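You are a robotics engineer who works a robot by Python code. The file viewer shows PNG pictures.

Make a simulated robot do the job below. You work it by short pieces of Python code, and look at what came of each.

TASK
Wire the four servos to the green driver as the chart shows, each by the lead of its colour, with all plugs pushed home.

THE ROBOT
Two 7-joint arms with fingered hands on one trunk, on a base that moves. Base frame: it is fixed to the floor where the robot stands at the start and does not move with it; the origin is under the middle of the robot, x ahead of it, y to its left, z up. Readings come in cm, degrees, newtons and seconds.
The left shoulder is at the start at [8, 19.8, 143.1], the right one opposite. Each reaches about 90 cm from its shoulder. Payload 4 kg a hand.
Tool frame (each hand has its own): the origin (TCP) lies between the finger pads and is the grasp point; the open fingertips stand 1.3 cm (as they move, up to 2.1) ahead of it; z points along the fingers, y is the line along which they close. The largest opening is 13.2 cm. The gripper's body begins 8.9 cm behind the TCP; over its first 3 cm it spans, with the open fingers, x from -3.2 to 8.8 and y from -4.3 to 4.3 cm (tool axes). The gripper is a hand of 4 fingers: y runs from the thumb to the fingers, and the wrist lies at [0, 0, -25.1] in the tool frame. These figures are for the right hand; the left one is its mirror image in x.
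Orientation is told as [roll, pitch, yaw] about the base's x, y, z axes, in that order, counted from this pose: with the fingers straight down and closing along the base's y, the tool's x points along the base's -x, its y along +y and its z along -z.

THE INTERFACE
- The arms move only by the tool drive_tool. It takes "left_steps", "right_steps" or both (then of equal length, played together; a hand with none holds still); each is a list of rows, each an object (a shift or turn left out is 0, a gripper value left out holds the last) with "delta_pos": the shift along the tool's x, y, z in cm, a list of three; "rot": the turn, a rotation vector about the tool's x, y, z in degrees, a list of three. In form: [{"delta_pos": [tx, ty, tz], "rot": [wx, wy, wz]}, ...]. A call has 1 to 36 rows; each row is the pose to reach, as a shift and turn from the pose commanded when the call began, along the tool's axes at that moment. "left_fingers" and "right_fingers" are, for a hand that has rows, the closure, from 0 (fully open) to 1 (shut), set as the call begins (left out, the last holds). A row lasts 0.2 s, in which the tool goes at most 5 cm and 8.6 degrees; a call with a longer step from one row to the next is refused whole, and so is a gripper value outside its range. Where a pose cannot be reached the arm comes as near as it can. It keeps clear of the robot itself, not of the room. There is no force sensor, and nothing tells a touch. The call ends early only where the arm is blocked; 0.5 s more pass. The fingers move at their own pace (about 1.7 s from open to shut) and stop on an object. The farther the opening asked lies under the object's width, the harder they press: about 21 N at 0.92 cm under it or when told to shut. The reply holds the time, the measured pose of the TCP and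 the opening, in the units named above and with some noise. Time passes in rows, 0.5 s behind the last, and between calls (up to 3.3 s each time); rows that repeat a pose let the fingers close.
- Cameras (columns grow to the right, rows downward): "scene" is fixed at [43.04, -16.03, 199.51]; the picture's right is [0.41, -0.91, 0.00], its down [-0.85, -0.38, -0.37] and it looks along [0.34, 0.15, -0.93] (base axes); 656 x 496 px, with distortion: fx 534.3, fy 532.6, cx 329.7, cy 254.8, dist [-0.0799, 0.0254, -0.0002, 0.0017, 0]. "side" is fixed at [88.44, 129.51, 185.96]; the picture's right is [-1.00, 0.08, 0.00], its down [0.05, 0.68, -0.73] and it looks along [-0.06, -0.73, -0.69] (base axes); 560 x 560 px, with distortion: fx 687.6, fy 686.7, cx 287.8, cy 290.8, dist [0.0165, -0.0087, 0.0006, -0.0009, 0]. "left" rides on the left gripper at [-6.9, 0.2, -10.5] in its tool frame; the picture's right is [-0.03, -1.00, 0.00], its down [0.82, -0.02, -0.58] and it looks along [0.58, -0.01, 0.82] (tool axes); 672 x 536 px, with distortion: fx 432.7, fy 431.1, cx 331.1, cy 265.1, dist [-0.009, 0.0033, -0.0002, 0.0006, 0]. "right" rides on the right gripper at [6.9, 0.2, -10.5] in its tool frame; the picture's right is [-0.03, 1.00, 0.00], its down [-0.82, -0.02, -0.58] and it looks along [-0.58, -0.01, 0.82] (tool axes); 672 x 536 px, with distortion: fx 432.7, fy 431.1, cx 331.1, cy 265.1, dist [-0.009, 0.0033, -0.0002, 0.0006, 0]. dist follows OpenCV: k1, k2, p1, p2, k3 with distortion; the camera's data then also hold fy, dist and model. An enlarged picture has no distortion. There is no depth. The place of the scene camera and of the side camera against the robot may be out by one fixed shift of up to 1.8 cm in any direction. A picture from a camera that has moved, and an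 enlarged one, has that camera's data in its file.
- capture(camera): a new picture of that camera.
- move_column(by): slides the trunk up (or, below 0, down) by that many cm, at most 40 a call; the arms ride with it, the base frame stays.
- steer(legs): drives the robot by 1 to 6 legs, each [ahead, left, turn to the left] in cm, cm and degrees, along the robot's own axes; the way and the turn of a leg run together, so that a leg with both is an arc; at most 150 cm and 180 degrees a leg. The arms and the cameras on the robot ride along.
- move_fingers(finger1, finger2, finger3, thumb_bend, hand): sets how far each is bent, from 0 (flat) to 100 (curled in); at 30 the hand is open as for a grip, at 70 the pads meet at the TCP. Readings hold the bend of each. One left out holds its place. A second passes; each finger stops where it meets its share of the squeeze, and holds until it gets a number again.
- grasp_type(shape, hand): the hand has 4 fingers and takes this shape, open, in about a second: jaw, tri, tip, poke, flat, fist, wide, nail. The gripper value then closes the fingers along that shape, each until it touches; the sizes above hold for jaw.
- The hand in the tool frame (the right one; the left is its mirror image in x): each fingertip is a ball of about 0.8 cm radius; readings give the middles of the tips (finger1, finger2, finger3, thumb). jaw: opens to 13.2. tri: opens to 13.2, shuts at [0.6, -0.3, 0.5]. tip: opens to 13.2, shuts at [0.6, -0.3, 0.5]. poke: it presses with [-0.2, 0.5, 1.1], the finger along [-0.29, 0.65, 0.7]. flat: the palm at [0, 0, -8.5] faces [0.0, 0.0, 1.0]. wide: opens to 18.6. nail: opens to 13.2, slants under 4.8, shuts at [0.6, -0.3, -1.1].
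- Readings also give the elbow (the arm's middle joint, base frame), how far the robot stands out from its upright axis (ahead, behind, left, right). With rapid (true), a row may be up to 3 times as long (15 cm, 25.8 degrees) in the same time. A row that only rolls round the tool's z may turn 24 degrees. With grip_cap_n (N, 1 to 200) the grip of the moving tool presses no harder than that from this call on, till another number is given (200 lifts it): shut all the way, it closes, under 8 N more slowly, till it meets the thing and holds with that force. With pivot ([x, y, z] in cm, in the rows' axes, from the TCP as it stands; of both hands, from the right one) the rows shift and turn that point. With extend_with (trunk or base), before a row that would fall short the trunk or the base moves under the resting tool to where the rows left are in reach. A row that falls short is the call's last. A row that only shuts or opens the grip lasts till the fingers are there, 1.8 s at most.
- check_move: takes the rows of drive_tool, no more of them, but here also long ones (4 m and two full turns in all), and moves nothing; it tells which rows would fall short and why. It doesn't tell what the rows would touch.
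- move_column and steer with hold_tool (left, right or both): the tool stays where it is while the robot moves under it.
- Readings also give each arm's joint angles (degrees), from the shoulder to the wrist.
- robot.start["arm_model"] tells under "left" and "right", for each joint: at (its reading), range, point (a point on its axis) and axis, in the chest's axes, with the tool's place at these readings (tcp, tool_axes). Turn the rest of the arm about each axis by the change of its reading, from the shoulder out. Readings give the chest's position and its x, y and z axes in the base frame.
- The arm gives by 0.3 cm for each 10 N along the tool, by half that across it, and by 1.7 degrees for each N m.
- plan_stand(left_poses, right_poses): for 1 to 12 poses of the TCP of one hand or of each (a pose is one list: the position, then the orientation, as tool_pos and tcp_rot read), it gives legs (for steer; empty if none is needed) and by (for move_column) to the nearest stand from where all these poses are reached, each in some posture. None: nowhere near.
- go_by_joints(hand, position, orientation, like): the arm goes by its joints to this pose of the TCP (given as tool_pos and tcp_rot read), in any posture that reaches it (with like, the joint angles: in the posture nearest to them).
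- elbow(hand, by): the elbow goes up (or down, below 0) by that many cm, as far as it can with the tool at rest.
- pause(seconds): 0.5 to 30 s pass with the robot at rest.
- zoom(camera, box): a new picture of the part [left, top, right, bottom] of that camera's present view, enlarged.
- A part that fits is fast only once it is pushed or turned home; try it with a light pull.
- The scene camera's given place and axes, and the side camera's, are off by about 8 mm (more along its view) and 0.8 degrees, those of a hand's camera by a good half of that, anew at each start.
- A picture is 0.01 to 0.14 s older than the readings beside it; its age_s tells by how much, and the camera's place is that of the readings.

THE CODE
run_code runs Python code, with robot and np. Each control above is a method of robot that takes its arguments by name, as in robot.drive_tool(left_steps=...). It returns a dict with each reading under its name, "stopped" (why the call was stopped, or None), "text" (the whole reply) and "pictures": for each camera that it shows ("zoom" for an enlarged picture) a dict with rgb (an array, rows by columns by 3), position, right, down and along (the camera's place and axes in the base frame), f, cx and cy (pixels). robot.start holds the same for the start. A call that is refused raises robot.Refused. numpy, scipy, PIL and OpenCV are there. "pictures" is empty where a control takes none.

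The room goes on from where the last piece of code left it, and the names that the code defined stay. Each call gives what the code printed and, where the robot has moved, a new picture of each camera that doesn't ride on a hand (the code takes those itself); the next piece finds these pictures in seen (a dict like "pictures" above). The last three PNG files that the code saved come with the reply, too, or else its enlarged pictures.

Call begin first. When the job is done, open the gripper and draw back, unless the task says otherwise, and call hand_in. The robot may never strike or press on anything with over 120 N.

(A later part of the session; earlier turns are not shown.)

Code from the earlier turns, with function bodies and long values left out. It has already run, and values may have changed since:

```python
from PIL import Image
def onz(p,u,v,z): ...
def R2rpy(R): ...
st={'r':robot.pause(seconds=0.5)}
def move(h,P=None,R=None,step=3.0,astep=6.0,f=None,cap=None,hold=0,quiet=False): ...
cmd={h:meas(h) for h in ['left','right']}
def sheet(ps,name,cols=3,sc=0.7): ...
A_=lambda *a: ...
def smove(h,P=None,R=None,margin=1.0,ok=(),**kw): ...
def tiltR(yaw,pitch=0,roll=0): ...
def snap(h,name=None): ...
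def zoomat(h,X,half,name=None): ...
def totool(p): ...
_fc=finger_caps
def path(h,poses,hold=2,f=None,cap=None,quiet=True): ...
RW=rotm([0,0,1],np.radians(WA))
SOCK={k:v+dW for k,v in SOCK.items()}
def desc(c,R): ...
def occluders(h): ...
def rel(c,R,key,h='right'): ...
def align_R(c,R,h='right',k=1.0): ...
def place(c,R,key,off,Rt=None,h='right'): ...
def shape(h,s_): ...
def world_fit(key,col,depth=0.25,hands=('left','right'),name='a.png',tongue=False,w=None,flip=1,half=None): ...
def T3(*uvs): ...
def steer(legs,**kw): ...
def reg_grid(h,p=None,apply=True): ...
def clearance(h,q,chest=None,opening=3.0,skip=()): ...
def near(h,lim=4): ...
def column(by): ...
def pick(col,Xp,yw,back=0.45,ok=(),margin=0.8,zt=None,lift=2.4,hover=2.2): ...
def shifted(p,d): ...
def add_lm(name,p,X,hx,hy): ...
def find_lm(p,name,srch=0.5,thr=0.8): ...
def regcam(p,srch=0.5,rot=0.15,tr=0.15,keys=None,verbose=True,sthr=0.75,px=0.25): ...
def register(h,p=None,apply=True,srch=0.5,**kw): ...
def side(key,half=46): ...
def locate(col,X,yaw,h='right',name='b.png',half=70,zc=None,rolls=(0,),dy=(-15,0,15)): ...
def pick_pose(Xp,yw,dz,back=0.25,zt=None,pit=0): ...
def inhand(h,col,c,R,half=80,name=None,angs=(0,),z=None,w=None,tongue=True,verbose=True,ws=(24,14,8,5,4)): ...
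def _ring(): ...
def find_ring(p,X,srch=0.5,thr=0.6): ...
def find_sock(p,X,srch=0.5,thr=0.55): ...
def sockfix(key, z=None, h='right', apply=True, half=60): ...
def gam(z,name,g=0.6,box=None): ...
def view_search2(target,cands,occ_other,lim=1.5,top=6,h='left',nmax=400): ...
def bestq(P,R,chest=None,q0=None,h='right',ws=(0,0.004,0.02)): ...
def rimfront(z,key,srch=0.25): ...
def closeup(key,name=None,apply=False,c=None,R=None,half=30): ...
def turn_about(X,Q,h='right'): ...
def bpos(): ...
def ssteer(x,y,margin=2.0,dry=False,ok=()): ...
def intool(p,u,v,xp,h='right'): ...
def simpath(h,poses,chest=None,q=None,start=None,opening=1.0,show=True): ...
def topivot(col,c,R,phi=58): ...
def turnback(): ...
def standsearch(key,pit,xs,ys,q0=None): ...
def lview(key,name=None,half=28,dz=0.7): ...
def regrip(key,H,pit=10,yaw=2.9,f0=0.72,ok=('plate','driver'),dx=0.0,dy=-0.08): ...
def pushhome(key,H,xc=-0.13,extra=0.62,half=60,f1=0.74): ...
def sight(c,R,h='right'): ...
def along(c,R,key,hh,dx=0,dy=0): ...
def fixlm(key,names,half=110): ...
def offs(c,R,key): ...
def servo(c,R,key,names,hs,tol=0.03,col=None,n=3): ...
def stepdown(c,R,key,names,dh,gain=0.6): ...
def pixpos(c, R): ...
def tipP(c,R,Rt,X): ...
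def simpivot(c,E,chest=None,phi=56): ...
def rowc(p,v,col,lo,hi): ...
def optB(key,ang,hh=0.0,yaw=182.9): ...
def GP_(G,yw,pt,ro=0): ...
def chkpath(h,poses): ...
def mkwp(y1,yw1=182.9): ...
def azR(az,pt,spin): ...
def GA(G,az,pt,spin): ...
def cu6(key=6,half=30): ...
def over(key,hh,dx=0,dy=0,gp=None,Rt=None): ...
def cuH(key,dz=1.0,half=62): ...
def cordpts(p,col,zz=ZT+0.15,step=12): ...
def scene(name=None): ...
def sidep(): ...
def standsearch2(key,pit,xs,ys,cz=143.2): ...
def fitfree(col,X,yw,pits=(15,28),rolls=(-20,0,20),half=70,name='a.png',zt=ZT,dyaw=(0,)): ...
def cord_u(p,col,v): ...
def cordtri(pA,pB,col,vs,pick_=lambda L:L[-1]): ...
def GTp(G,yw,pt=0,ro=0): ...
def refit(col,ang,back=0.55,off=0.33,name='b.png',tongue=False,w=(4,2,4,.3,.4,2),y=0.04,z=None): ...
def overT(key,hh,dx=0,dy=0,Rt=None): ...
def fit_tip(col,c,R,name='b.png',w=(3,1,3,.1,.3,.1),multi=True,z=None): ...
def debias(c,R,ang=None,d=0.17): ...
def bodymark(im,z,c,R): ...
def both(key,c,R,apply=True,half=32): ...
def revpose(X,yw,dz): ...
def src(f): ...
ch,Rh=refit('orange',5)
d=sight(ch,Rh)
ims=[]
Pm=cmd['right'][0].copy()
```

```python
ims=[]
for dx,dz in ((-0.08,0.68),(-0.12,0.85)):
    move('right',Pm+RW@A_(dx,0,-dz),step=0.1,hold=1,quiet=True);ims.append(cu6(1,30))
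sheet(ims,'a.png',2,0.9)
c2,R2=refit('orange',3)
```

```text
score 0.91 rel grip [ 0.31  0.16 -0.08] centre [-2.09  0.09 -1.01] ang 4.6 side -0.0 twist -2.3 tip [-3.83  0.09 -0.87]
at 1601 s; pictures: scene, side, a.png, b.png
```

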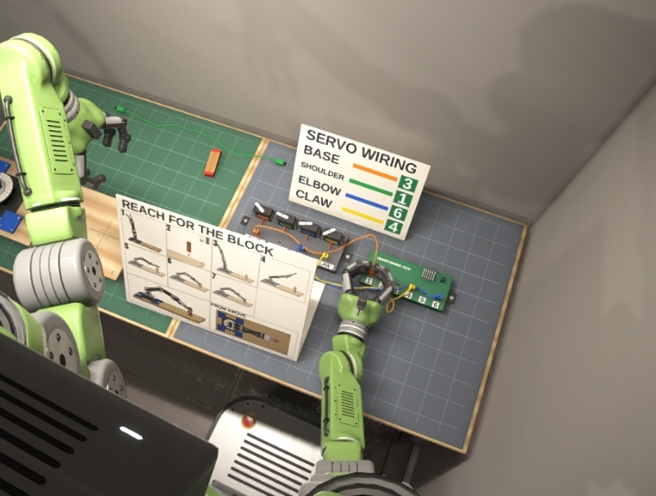

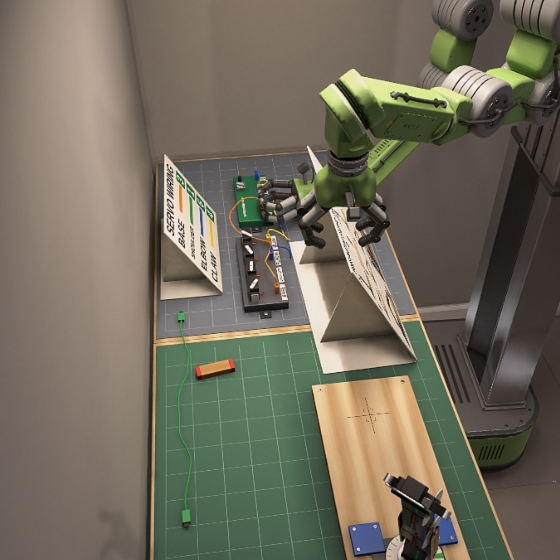

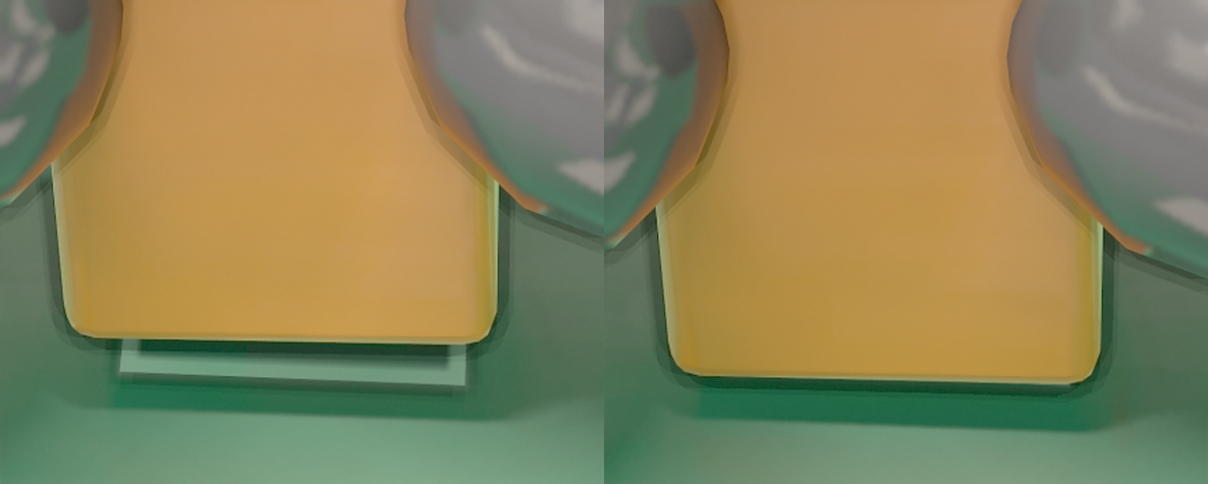

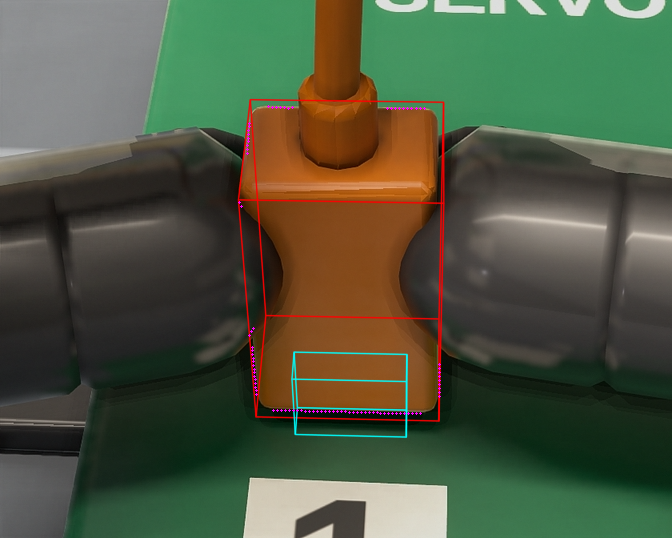

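```python
move('right',cmd['right'][0]+[0,0,0.15],step=0.1,hold=1,quiet=True)
move('right',f=0.8,cap=200,hold=4,quiet=True)
Image.fromarray(snap('right')['rgb']).save('a.png');Image.fromarray(cuH(1)).save('b.png')
```

```text
at 1603 s; pictures: scene, side, a.png, b.png
```

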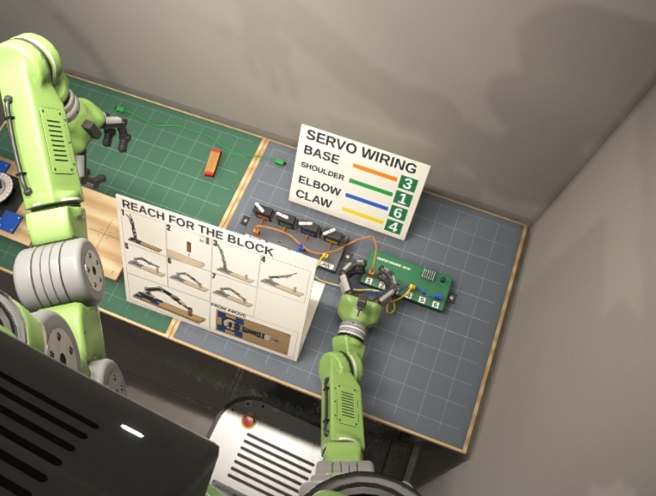

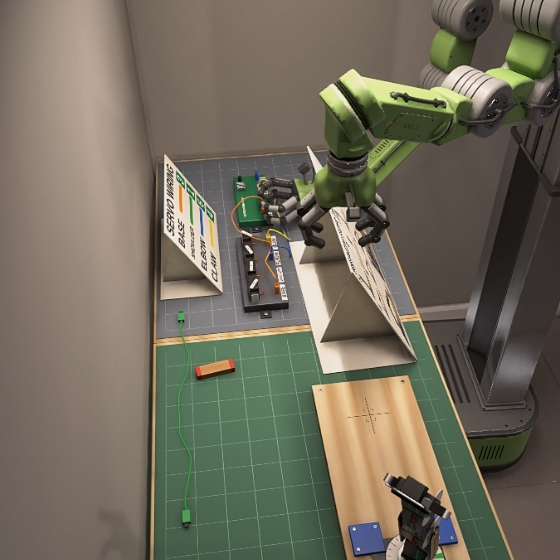

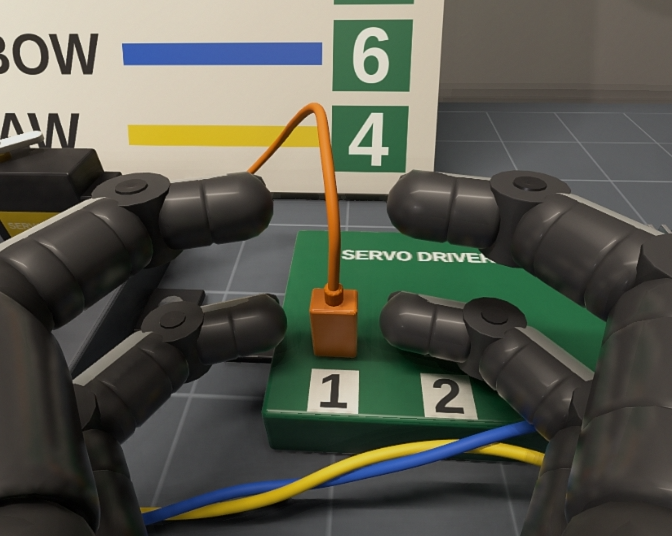

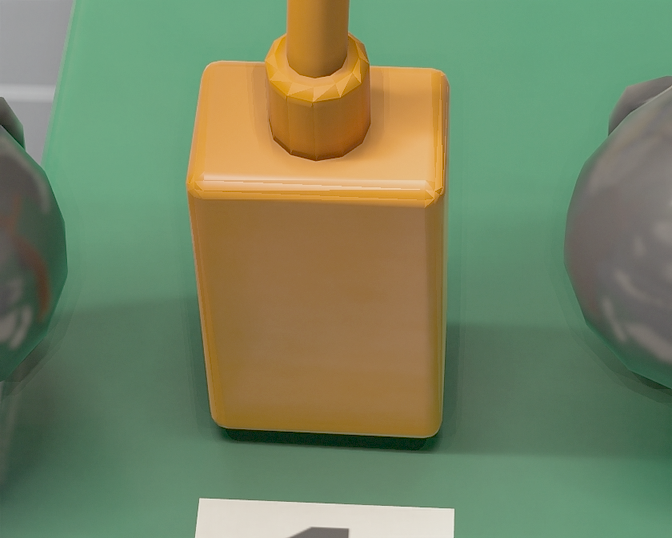

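```python
smove('right',cmd['right'][0]+RW@A_(-3,0,1.2),step=1,ok=('driver','table'))
smove('right',cmd['right'][0]+RW@A_(-2.5,0,3),step=1.5,ok=('driver','table'))
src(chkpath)
wp=[GP_((78,-12,94),180,76),GP_((80,-14,96),168,60),GP_((81,-15,97),140,25),GP_((81,-15,97),90,5),GP_((81,-15,97),40,0),GP_((81,-15,97),2.9,0)]
print(chkpath('right',wp))
```

```text
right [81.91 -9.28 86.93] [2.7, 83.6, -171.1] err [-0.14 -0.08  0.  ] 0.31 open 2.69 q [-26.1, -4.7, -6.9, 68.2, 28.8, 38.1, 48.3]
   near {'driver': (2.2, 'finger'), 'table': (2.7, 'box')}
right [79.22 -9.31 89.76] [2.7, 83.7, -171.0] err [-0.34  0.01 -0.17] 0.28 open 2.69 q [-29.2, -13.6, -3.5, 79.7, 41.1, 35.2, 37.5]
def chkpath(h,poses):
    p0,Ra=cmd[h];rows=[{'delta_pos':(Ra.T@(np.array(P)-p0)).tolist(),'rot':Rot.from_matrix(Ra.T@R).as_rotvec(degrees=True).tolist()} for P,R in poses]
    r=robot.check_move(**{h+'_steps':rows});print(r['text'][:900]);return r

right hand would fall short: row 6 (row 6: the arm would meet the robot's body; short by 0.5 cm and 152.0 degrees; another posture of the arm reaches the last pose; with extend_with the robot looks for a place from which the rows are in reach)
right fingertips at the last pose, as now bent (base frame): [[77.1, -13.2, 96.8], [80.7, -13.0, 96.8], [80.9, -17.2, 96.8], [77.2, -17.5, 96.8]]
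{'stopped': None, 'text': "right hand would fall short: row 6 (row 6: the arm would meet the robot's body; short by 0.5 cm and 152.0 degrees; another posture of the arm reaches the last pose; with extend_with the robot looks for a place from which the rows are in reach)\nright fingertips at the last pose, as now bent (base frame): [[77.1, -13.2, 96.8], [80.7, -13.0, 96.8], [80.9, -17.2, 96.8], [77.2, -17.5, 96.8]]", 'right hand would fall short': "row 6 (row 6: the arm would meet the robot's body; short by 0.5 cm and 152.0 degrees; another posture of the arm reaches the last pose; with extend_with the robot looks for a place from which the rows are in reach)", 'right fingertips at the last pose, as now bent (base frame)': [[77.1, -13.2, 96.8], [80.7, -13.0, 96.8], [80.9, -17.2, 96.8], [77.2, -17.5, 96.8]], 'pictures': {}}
at 1606 s; pictures: scene, side
```

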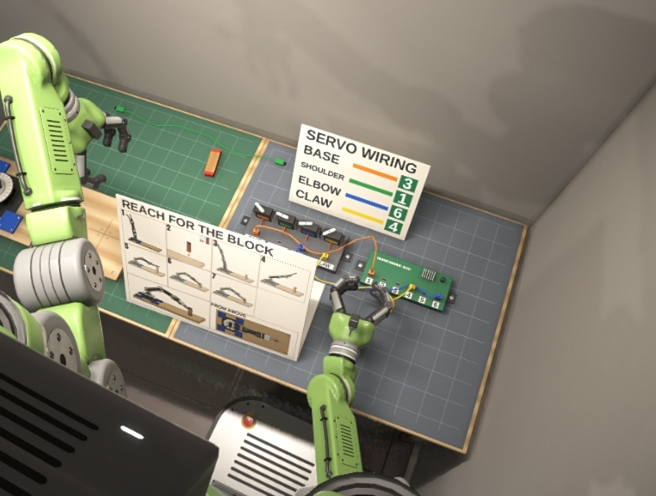

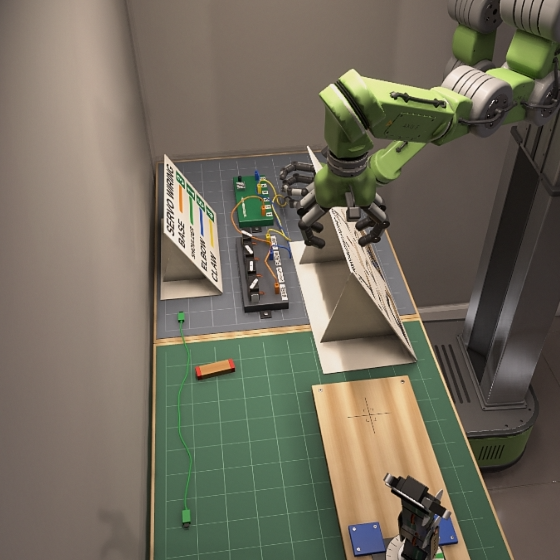

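```python
for P,R in wp[:5]:
    smove('right',P,R,step=2,astep=5)
r_=chkpath('right',wp[5:])
print(st['r']['trunk travel left (down, up)'],bpos())
```

```text
right [ 79.28 -12.14  95.27] [0.0, 76.0, -179.7] err [-0.25 -0.14 -0.2 ] 0.3 open 2.69 q [-28.1, -27.7, 12.0, 93.7, 89.3, 31.4, -8.9]
right [ 81.64 -14.48  96.74] [-0.4, 59.8, 167.9] err [-0.2  -0.09 -0.25] 0.38 open 2.69 q [-26.7, -28.1, 27.2, 94.3, 119.5, 58.1, -50.7]
right [ 82.41 -16.5   96.56] [0.3, 25.1, 140.4] err [-0.21 -0.14 -0.18] 0.4 open 2.69 q [-18.3, -10.1, 41.5, 75.4, 121.4, 113.4, -73.0]
right [ 80.74 -17.05  95.76] [0.2, 5.1, 90.1] err [-0.26 -0.16 -0.27] 0.24 open 2.69 q [-9.1, 1.5, 39.0, 66.1, 123.1, 136.9, -44.3]
right [ 79.38 -16.25  95.57] [-0.1, 0.2, 40.1] err [-0.24 -0.09 -0.3 ] 0.25 open 2.69 q [-7.6, 1.4, 32.0, 76.1, 125.2, 140.9, 2.8]
every row is in reach
right fingertips at the last pose, as now bent (base frame): [[77.1, -13.2, 96.8], [80.7, -13.0, 96.8], [80.9, -17.2, 96.8], [77.2, -17.5, 96.8]]
[-83.9, 0.1] [29.12 -1.93  0.1 ]
at 1616 s; pictures: scene, side
```

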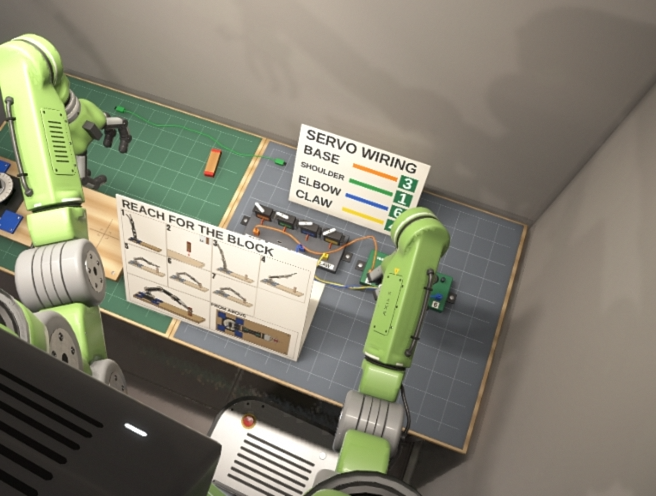

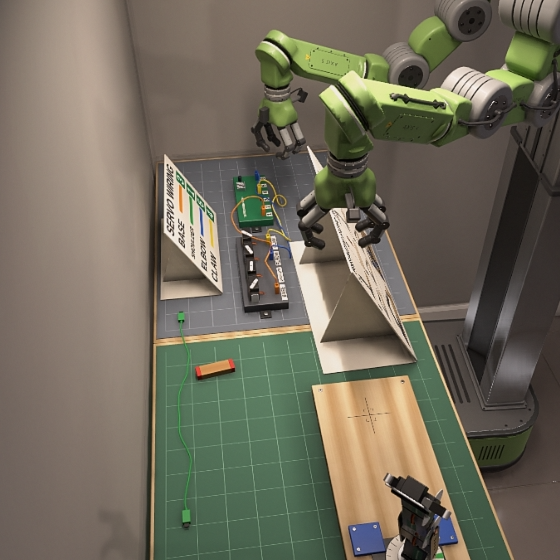

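```python
smove('right',*wp[5],step=2,astep=5)
shape('right','tip')
Rt=tiltR(2.9,10)
smove('right',*overT(1,10,-1,0,Rt),f=0.72,step=2,hold=4)
print(register('right',srch=0.9,tr=0.5,rot=0.3))
print(st['r']['right_fingertips'])
Image.fromarray(snap('right')['rgb']).save('a.png')
```

```text
right [ 78.96 -15.14  95.65] [-0.2, 0.0, 2.9] err [-0.24 -0.05 -0.22] 0.2 open 2.69 q [-9.0, 3.6, 26.5, 80.5, 123.3, 143.6, 39.4]
right [81.15 -9.47 92.96] [0.1, 10.1, 2.9] err [-0.22 -0.04 -0.23] 0.14 open 3.78 q [-14.5, 21.3, 16.7, 61.8, 127.5, 141.0, 47.4]
reg [2, 'L1', 'L2', 'L5', 'L6'] shift [-0.13 -0.05 -0.28  0.06 -0.01  0.04] res 0.2
[-0.13 -0.05 -0.28  0.06 -0.01  0.04]
[[1.76, 2.3, 0.57], [-1.83, 2.29, 0.49], [-1.85, -2.28, 0.47], [1.78, -2.92, 0.43]]
at 1621 s; pictures: scene, side, a.png
```

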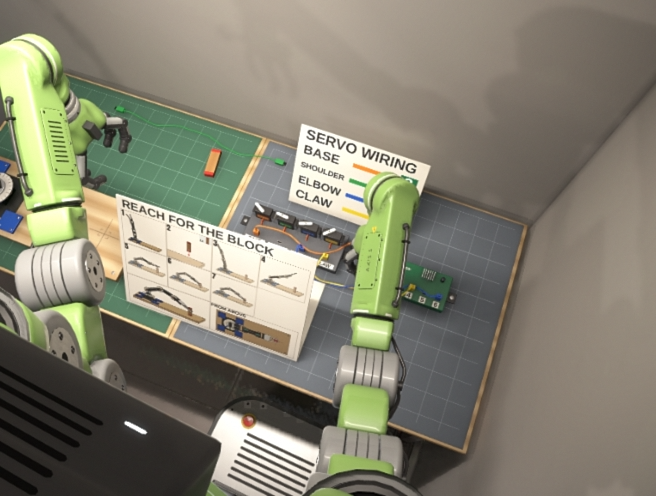

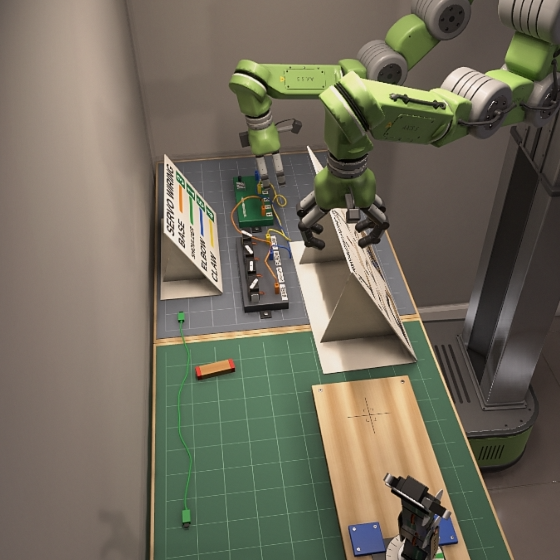

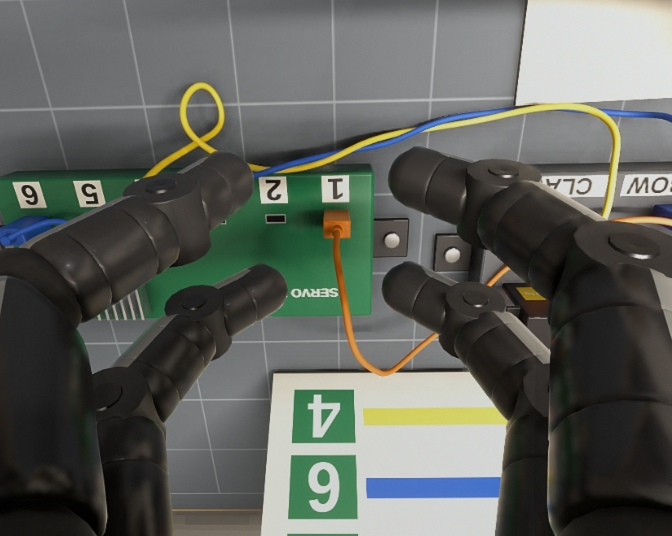

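```python
smove('right',*overT(1,4.0,-0.3,0,Rt),f=0.78,step=1.2,hold=2,ok=('driver',))
print(register('right'))
smove('right',*overT(1,2.0,-0.05,0,Rt),step=0.6,hold=3,ok=('driver','table'))
print(register('right'))
print(st['r']['right_fingertips'])
p=snap('right');Image.fromarray(p['rgb'][::-1,::-1]).save('a.png')
t,R_=cmd['right'];Rp=np.c_[A_(0,0,-1),RW[:,1],np.cross(A_(0,0,-1),RW[:,1])]
c0=R_.T@(SOCK[1]+[0,0,1.1+0.25]-t);R0p=R_.T@Rp;desc(c0,R0p)
cS,RS=fit_tip('orange',c0,R0p)
print('world centre rel socket',RW.T@(t+R_@cS-SOCK[1]));rel(cS,RS,1)
```

```text
right [82.03 -9.57 87.18] [0.1, 10.0, 2.9] err [-0.04 -0.18 -0.01] 0.1 open 2.87 q [-14.3, 28.3, 5.8, 54.8, 139.9, 122.2, 59.4]
reg [2, 'L1', 'txt', 'CLAWl'] shift [ 0.04 -0.06 -0.03  0.06 -0.05 -0.07] res 1.4
[ 0.04 -0.06 -0.03  0.06 -0.05 -0.07]
right [82.18 -9.33 85.24] [0.1, 10.1, 2.9] err [-0.14  0.05  0.05] 0.14 open 2.87 q [-14.3, 31.2, 2.5, 50.8, 143.6, 115.6, 62.9]
   near {'driver': (1.4, 'finger')}
reg [2, 'L4', 'txt'] shift [ 0.04 -0.03  0.    0.01  0.01  0.02] res 0.2
[ 0.04 -0.03  0.    0.01  0.01  0.02]
[[1.79, 2.2, 0.49], [-1.83, 2.29, 0.49], [-1.81, -2.23, 0.53], [1.87, -2.22, 0.56]]
centre [-1.93  0.03  1.14] ang 80.0 side -0.0 twist -0.0 tip [-2.23  0.03  2.86]
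score 1.00 centre [-1.79  0.08  1.22] ang 75.2 side -1.0 twist -0.5 tip [-2.24  0.05  2.92]
world centre rel socket [-0.15  0.05  1.29]
tip-socket [-0.004, 0.02, -0.453] lean x 4.8 y -1.0 yaw -0.5
at 1625 s; pictures: scene, side, a.png, b.png
```

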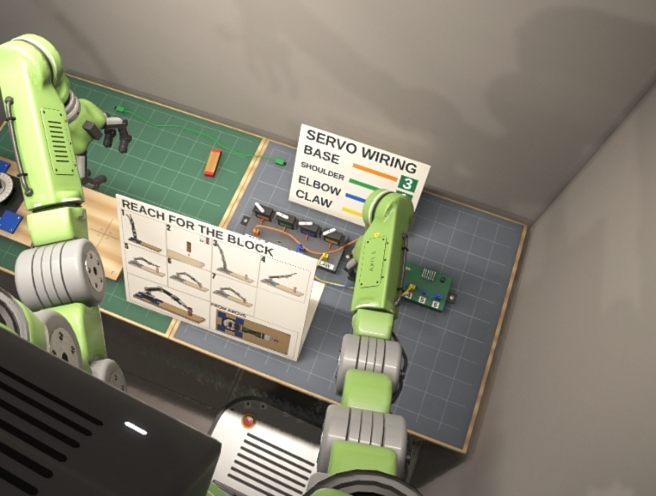

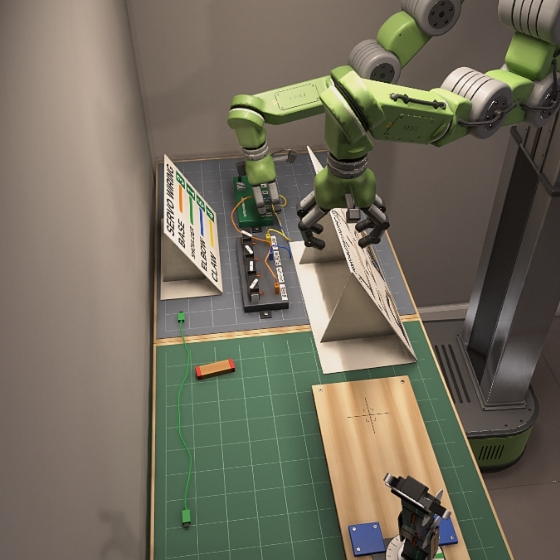

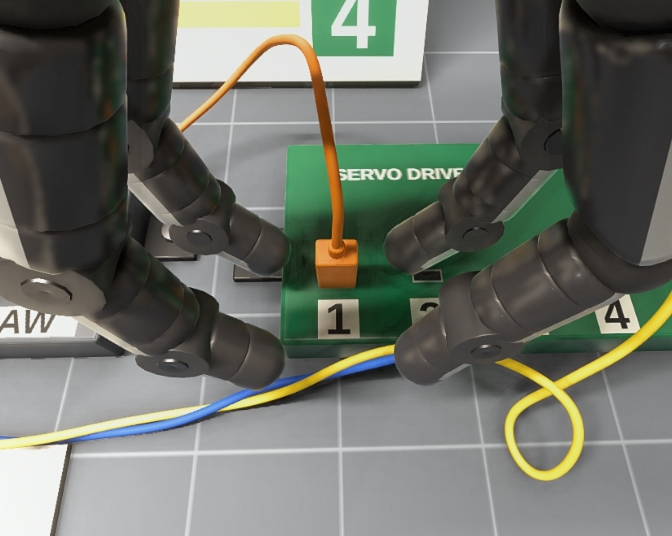

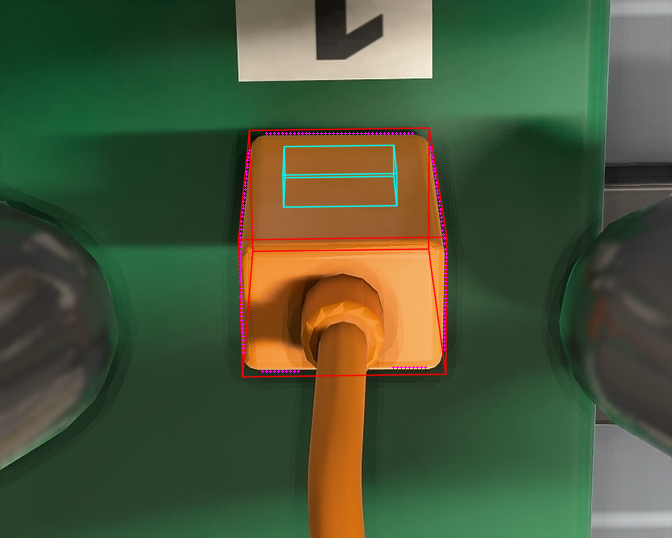

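```python
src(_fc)
Rt=tiltR(2.9,-12)
smove('right',*overT(1,2.05,-0.05,0,Rt),step=0.6,astep=3,hold=3,ok=('driver','table'))
print(register('right'))
p=snap('right');Image.fromarray(p['rgb'][::-1,::-1]).save('a.png')
t,R_=cmd['right']
c0=R_.T@(SOCK[1]+[0,0,1.1+0.25]-t);R0p=R_.T@Rp;desc(c0,R0p)
cS,RS=fit_tip('orange',c0,R0p)
print('world centre rel socket',RW.T@(t+R_@cS-SOCK[1]));rel(cS,RS,1)
```

```text
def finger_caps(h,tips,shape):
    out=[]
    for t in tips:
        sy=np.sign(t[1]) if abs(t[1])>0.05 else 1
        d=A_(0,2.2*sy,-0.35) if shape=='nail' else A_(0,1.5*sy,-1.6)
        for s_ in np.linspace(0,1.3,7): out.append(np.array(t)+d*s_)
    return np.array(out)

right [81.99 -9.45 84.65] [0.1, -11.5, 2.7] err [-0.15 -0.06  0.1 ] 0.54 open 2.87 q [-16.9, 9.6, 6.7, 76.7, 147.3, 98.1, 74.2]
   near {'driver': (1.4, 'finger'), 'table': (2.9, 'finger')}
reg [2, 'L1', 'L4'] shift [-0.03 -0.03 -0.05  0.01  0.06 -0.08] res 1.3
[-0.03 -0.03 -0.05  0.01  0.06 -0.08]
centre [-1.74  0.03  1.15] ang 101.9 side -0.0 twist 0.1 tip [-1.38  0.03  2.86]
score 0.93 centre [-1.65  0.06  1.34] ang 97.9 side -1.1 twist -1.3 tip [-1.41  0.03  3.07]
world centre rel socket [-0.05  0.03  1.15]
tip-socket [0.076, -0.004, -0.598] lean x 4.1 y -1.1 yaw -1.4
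at 1627 s; pictures: scene, side, a.png, b.png
```

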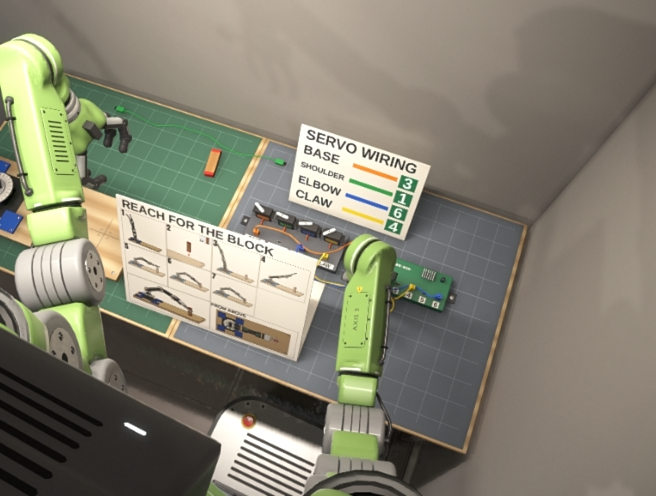

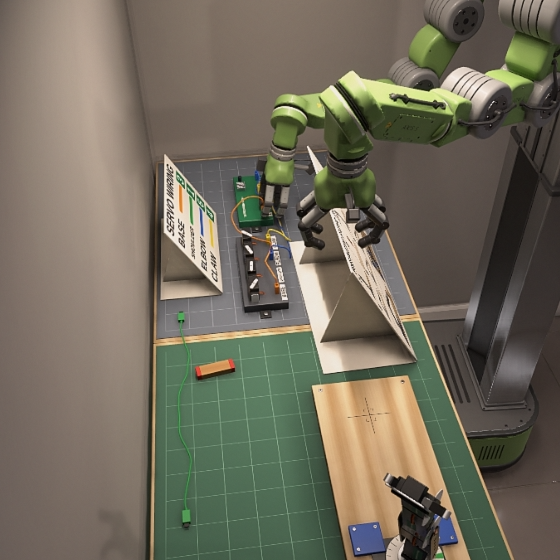

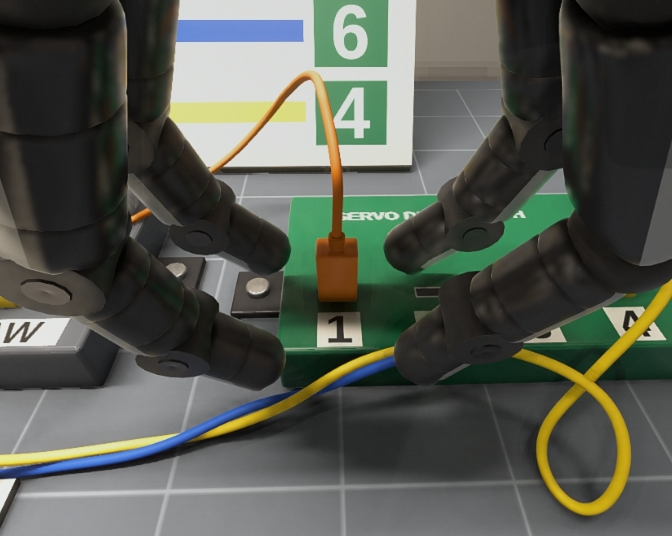

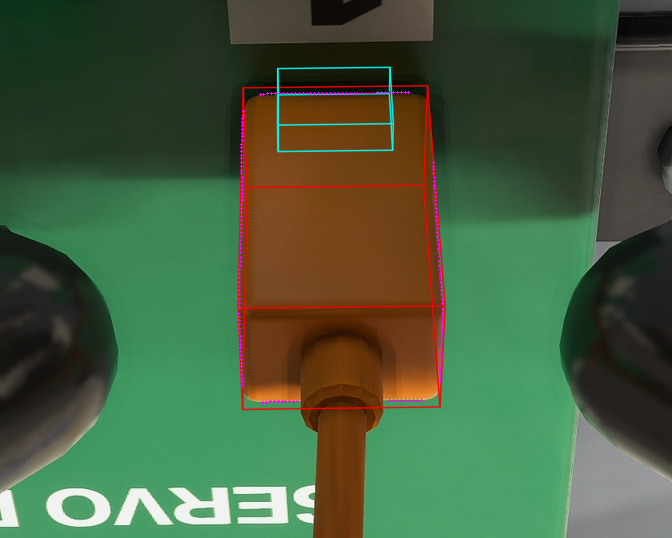

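```python
move('right',*overT(1,1.9,-0.16,0.0,Rt),step=0.1,hold=2,quiet=True)
print(register('right'))
zpre=zoomat('right',SOCK[1]+[0,0,1.0],50)
move('right',f=1.0,cap=200,hold=5,quiet=True);print(st['r']['right_fingertips'],st['r']['right_bend'])
p=snap('right');Image.fromarray(p['rgb'][::-1,::-1]).save('a.png')
t,R_=cmd['right']
cS,RS=fit_tip('orange',R_.T@(SOCK[1]+RW@A_(-0.1,0.03,1.23)-t),RS)
print('world centre rel socket',RW.T@(t+R_@cS-SOCK[1]));rel(cS,RS,1)
```

```text
reg [2, 'L1', 'L4'] shift [-0.01 -0.04  0.12 -0.14  0.04  0.08] res 1.3
[-0.01 -0.04  0.12 -0.14  0.04  0.08]
[[1.8, 0.4, 0.44], [-1.86, 1.22, 0.36], [-1.81, -1.12, 0.49], [1.75, -0.49, 0.44]] [72.0, 68.0, 69.0, 71.0]
score 0.63 centre [-1.72  0.09  1.19] ang 98.2 side -3.9 twist -3.5 tip [-1.47 -0.03  2.92]
world centre rel socket [-0.11  0.05  1.31]
tip-socket [0.005, -0.068, -0.429] lean x 3.7 y -4.0 yaw -3.7
at 1630 s; pictures: scene, side, a.png, b.png
```

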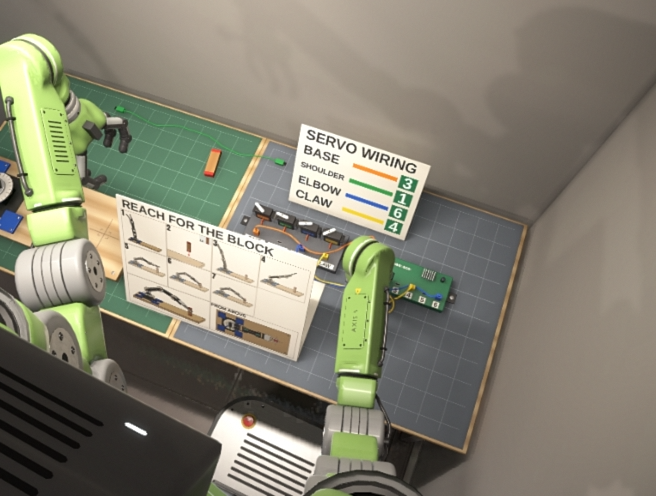

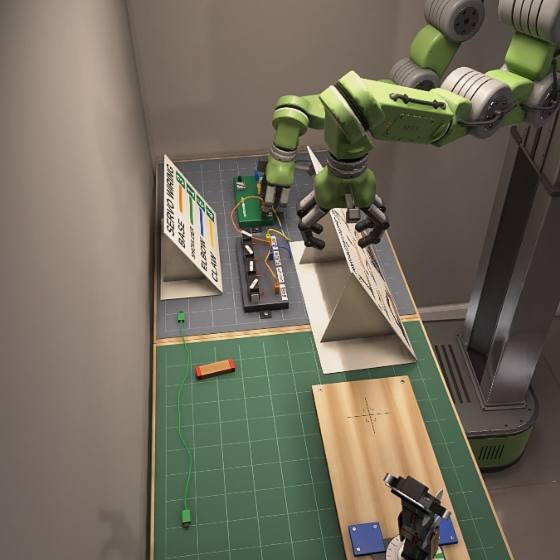

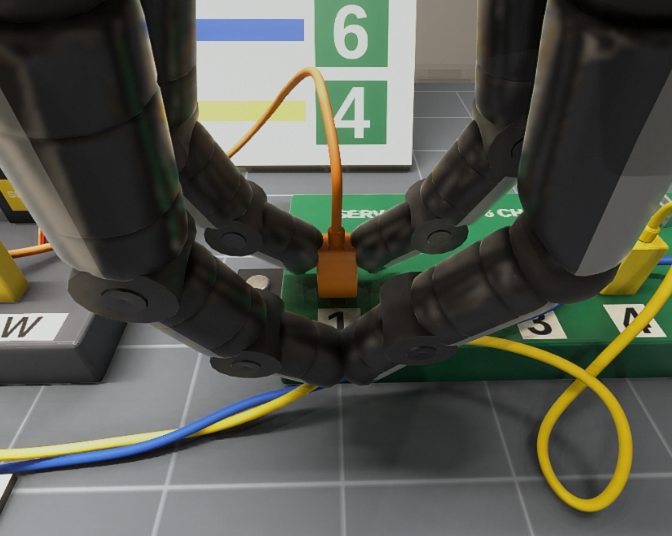

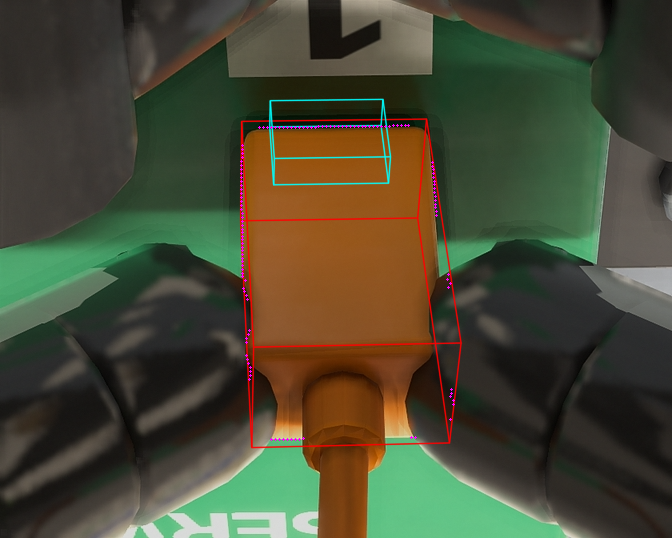

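```python
pt=totool(p)
def onx(pt,u,v,x):
    X1=onz(pt,u,v,0.0);o=pt['position'];d=X1-o;return o+d*(x-o[0])/d[0]
for (u,v) in ((440,235),(232,236)):
    print([onx(pt,671-u,535-v,x).round(2) for x in(-1.0,-0.8)])
P1=cmd['right'][0].copy();Rt=cmd['right'][1];tG=cmd['right'][0].copy()
poses=[(P1+RW@A_(-0.07*z_,0.06*s_,z_),Rt) for z_,s_ in((0.1,1),(0.2,-1),(0.3,1),(0.4,-1),(0.55,1),(0.7,0),(0.9,0))]
path('right',poses,hold=1)
print(st['r']['right_fingertips'])
z=zoomat('right',SOCK[1]+[0,0,1.0],50)
sheet([(255*(z_['rgb']/255.)**0.55).astype(np.uint8)[::-1,::-1] for z_ in (zpre,z)],'a.png',2,0.9)
```

```text
[array([-1.  , -2.74, -1.17]), array([-0.8 , -2.66, -1.41])]
[array([-1.  ,  2.89, -1.25]), array([-0.8 ,  2.82, -1.48])]
[[1.8, 0.4, 0.44], [-1.86, 1.22, 0.36], [-1.79, -1.06, 0.36], [1.75, -0.49, 0.44]]
at 1632 s; pictures: scene, side, a.png
```

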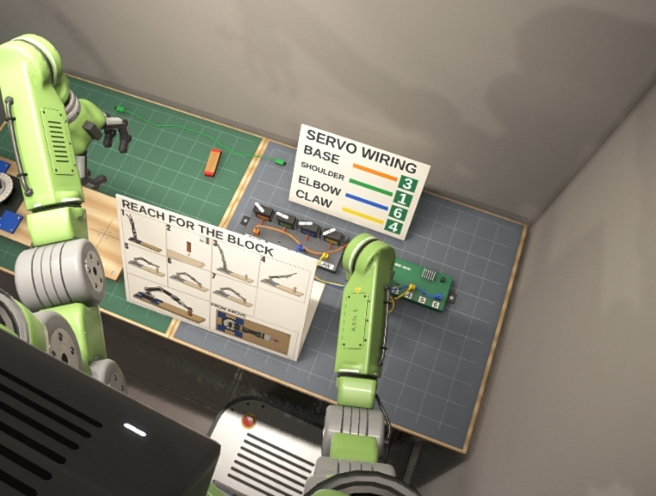

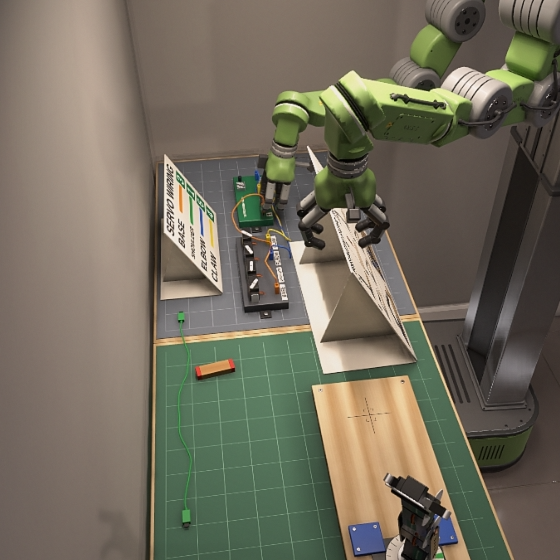

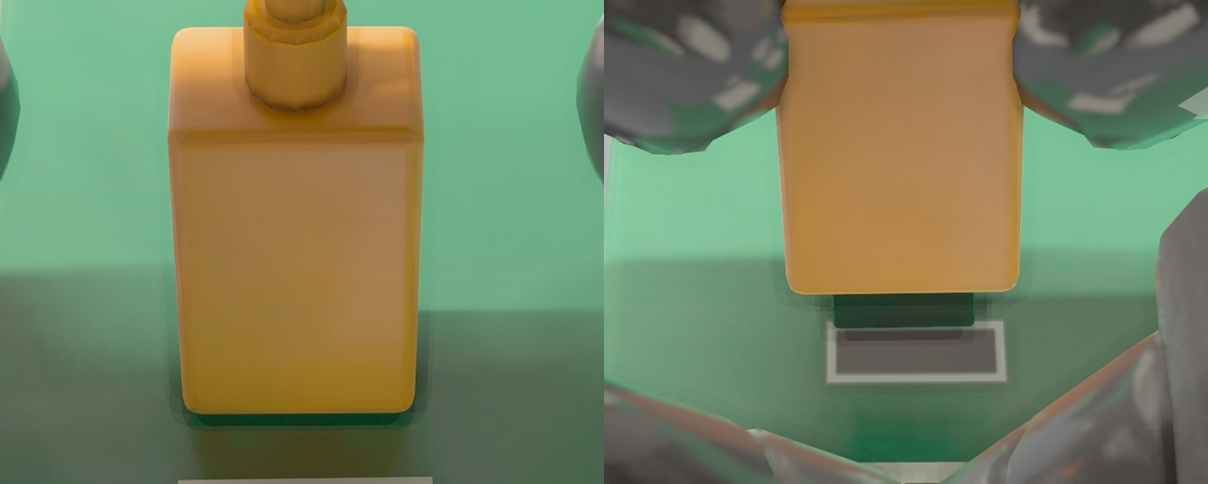

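```python
R_=cmd['right'][1]
c0=R_.T@(SOCK[1]+RW@A_(-0.12,0.03,1.23)-tG)
ax=RW@A_(np.sin(np.radians(4)),0,-np.cos(np.radians(4)));R0p=R_.T@np.c_[ax,RW[:,1],np.cross(ax,RW[:,1])];desc(c0,R0p)
c3,R3,im,z=inhand('right','orange',c0,R0p,half=60,name='b.png',w=(10,2,10,.5,1.0,.5),ws=(14,8,5,4))
move('right',cmd['right'][0]+[0,0,1.0],step=0.5,hold=0,quiet=True)
Rt=align_R(c3,R3,k=0.85);print(R2rpy(Rt))
move('right',*place(c3,R3,3,(-0.3,0,1.5),Rt),step=1.0,astep=1.5,hold=2)
move('right',*along(c3,R3,3,0.6),step=0.3,hold=2,quiet=True)
print(register('right'))
rel(c3,R3,3);print(offs(c3,R3,3))
Image.fromarray(snap('right')['rgb'][::-1,::-1]).save('a.png');Image.fromarray(cu6(3,30)[::-1,::-1]).save('c.png')
```

```text
centre [-1.69  0.06  1.27] ang 97.9 side 0.1 twist -0.1 tip [-1.45  0.07  3.  ]
score 0.99 rel grip [0.85 0.   0.05] centre [-1.74  0.07  1.2 ] ang 98.7 side -0.7 twist -0.8 tip [-1.48  0.05  2.93]
[ 0.55 -9.17  3.51]
right [ 82.01 -15.82  86.62] [0.5, -9.3, 3.7] err [-0.15  0.07  0.07] 0.23 open 0.32 q [-7.7, 7.1, 10.2, 79.8, 146.2, 106.2, 60.2]
reg ['L5', 'L6'] shift [ 0.03  0.08  0.04 -0.06 -0.    0.07] res 0.7
[ 0.03  0.08  0.04 -0.06 -0.    0.07]
tip-socket [-0.489, 0.083, 0.635] lean x 0.5 y -0.2 yaw -0.0
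(array([0.05, 0.08, 0.  ]), np.float64(0.6347448774069449))
at 1636 s; pictures: scene, side, b.png, a.png, c.png
```

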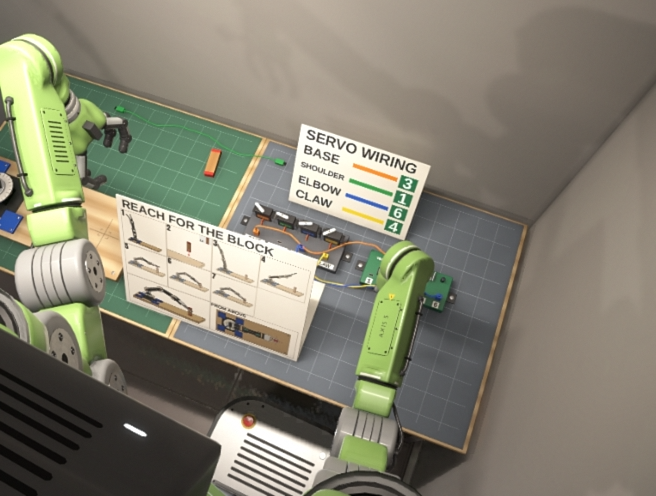

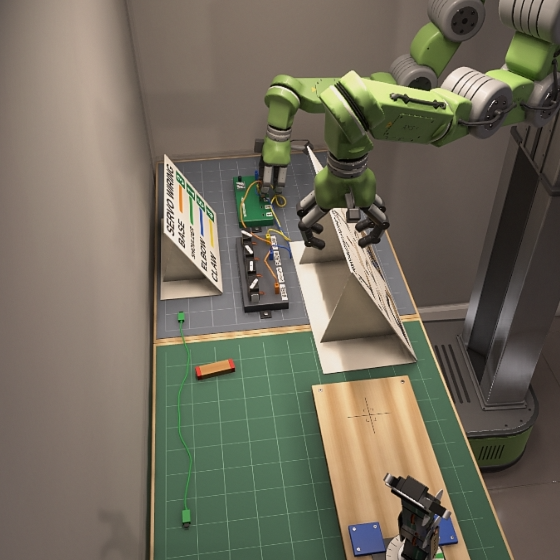

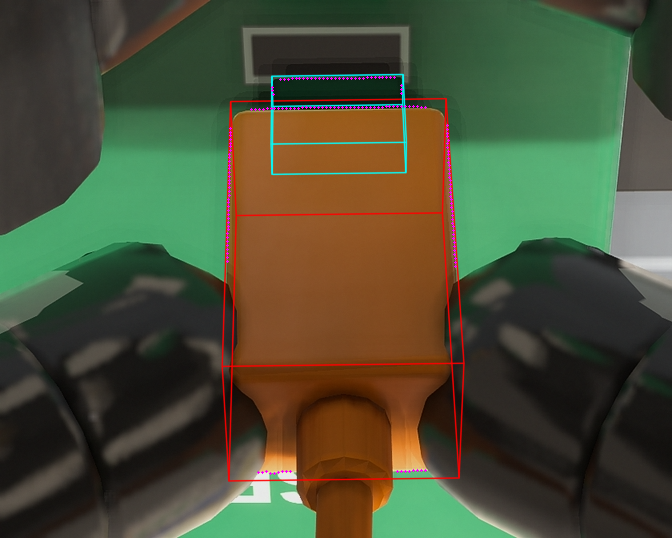

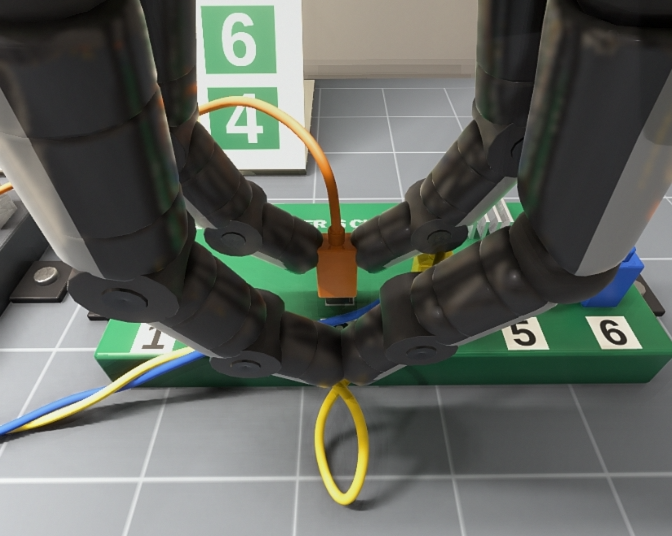

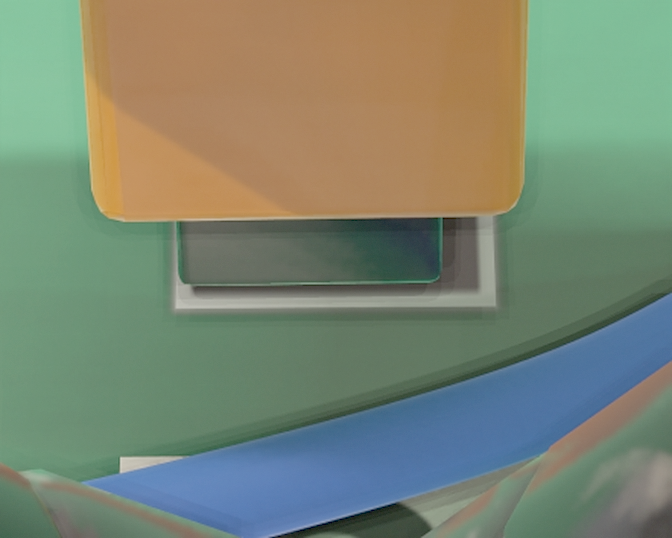

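```python
d=sight(c3,R3);ims=[]
for dh,dx,dy in ((0.3,0.0,-0.06),(0.2,0,0)):
    move('right',cmd['right'][0]+RW@(d*dh+A_(dx,dy,0)),step=0.1,hold=2,quiet=True);ims.append(cu6(3,30)[::-1,::-1])
sheet(ims,'a.png',2,0.9);print(offs(c3,R3,3))
```

```text
(array([0.05, 0.02, 0.  ]), np.float64(0.13474487740694485))
at 1639 s; pictures: scene, side, a.png
```

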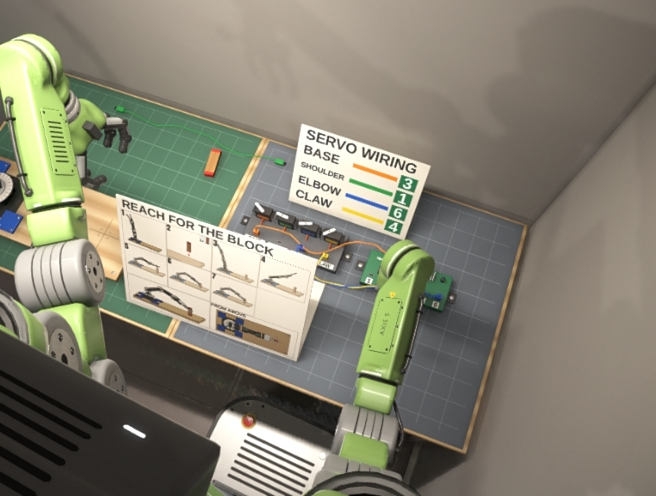

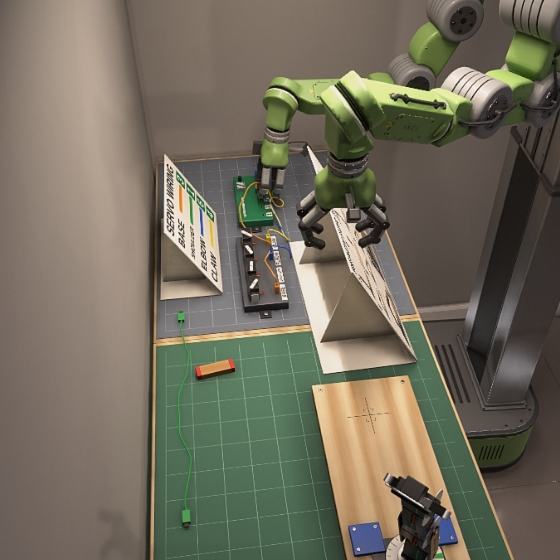

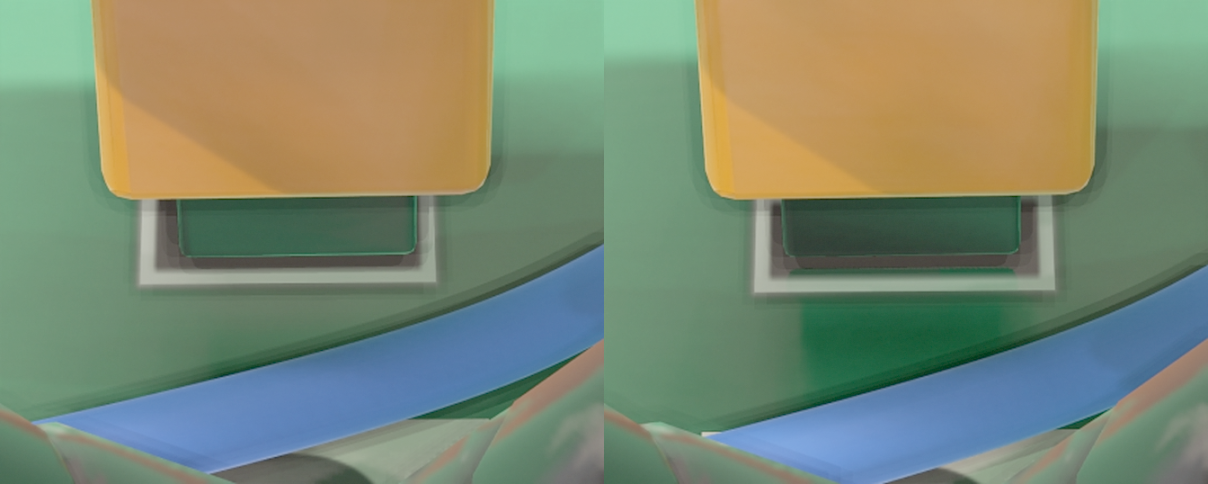

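```python
ims=[]
for dx,dz in ((0.06,0.12),(0.0,0.12)):
    move('right',cmd['right'][0]+RW@A_(dx,0,-dz),step=0.1,hold=2,quiet=True);ims.append(cu6(3,30)[::-1,::-1])
sheet(ims,'a.png',2,0.9);print(offs(c3,R3,3))
```

```text
(array([-0.09,  0.02,  0.  ]), np.float64(-0.10525512259306424))
at 1640 s; pictures: scene, side, a.png
```

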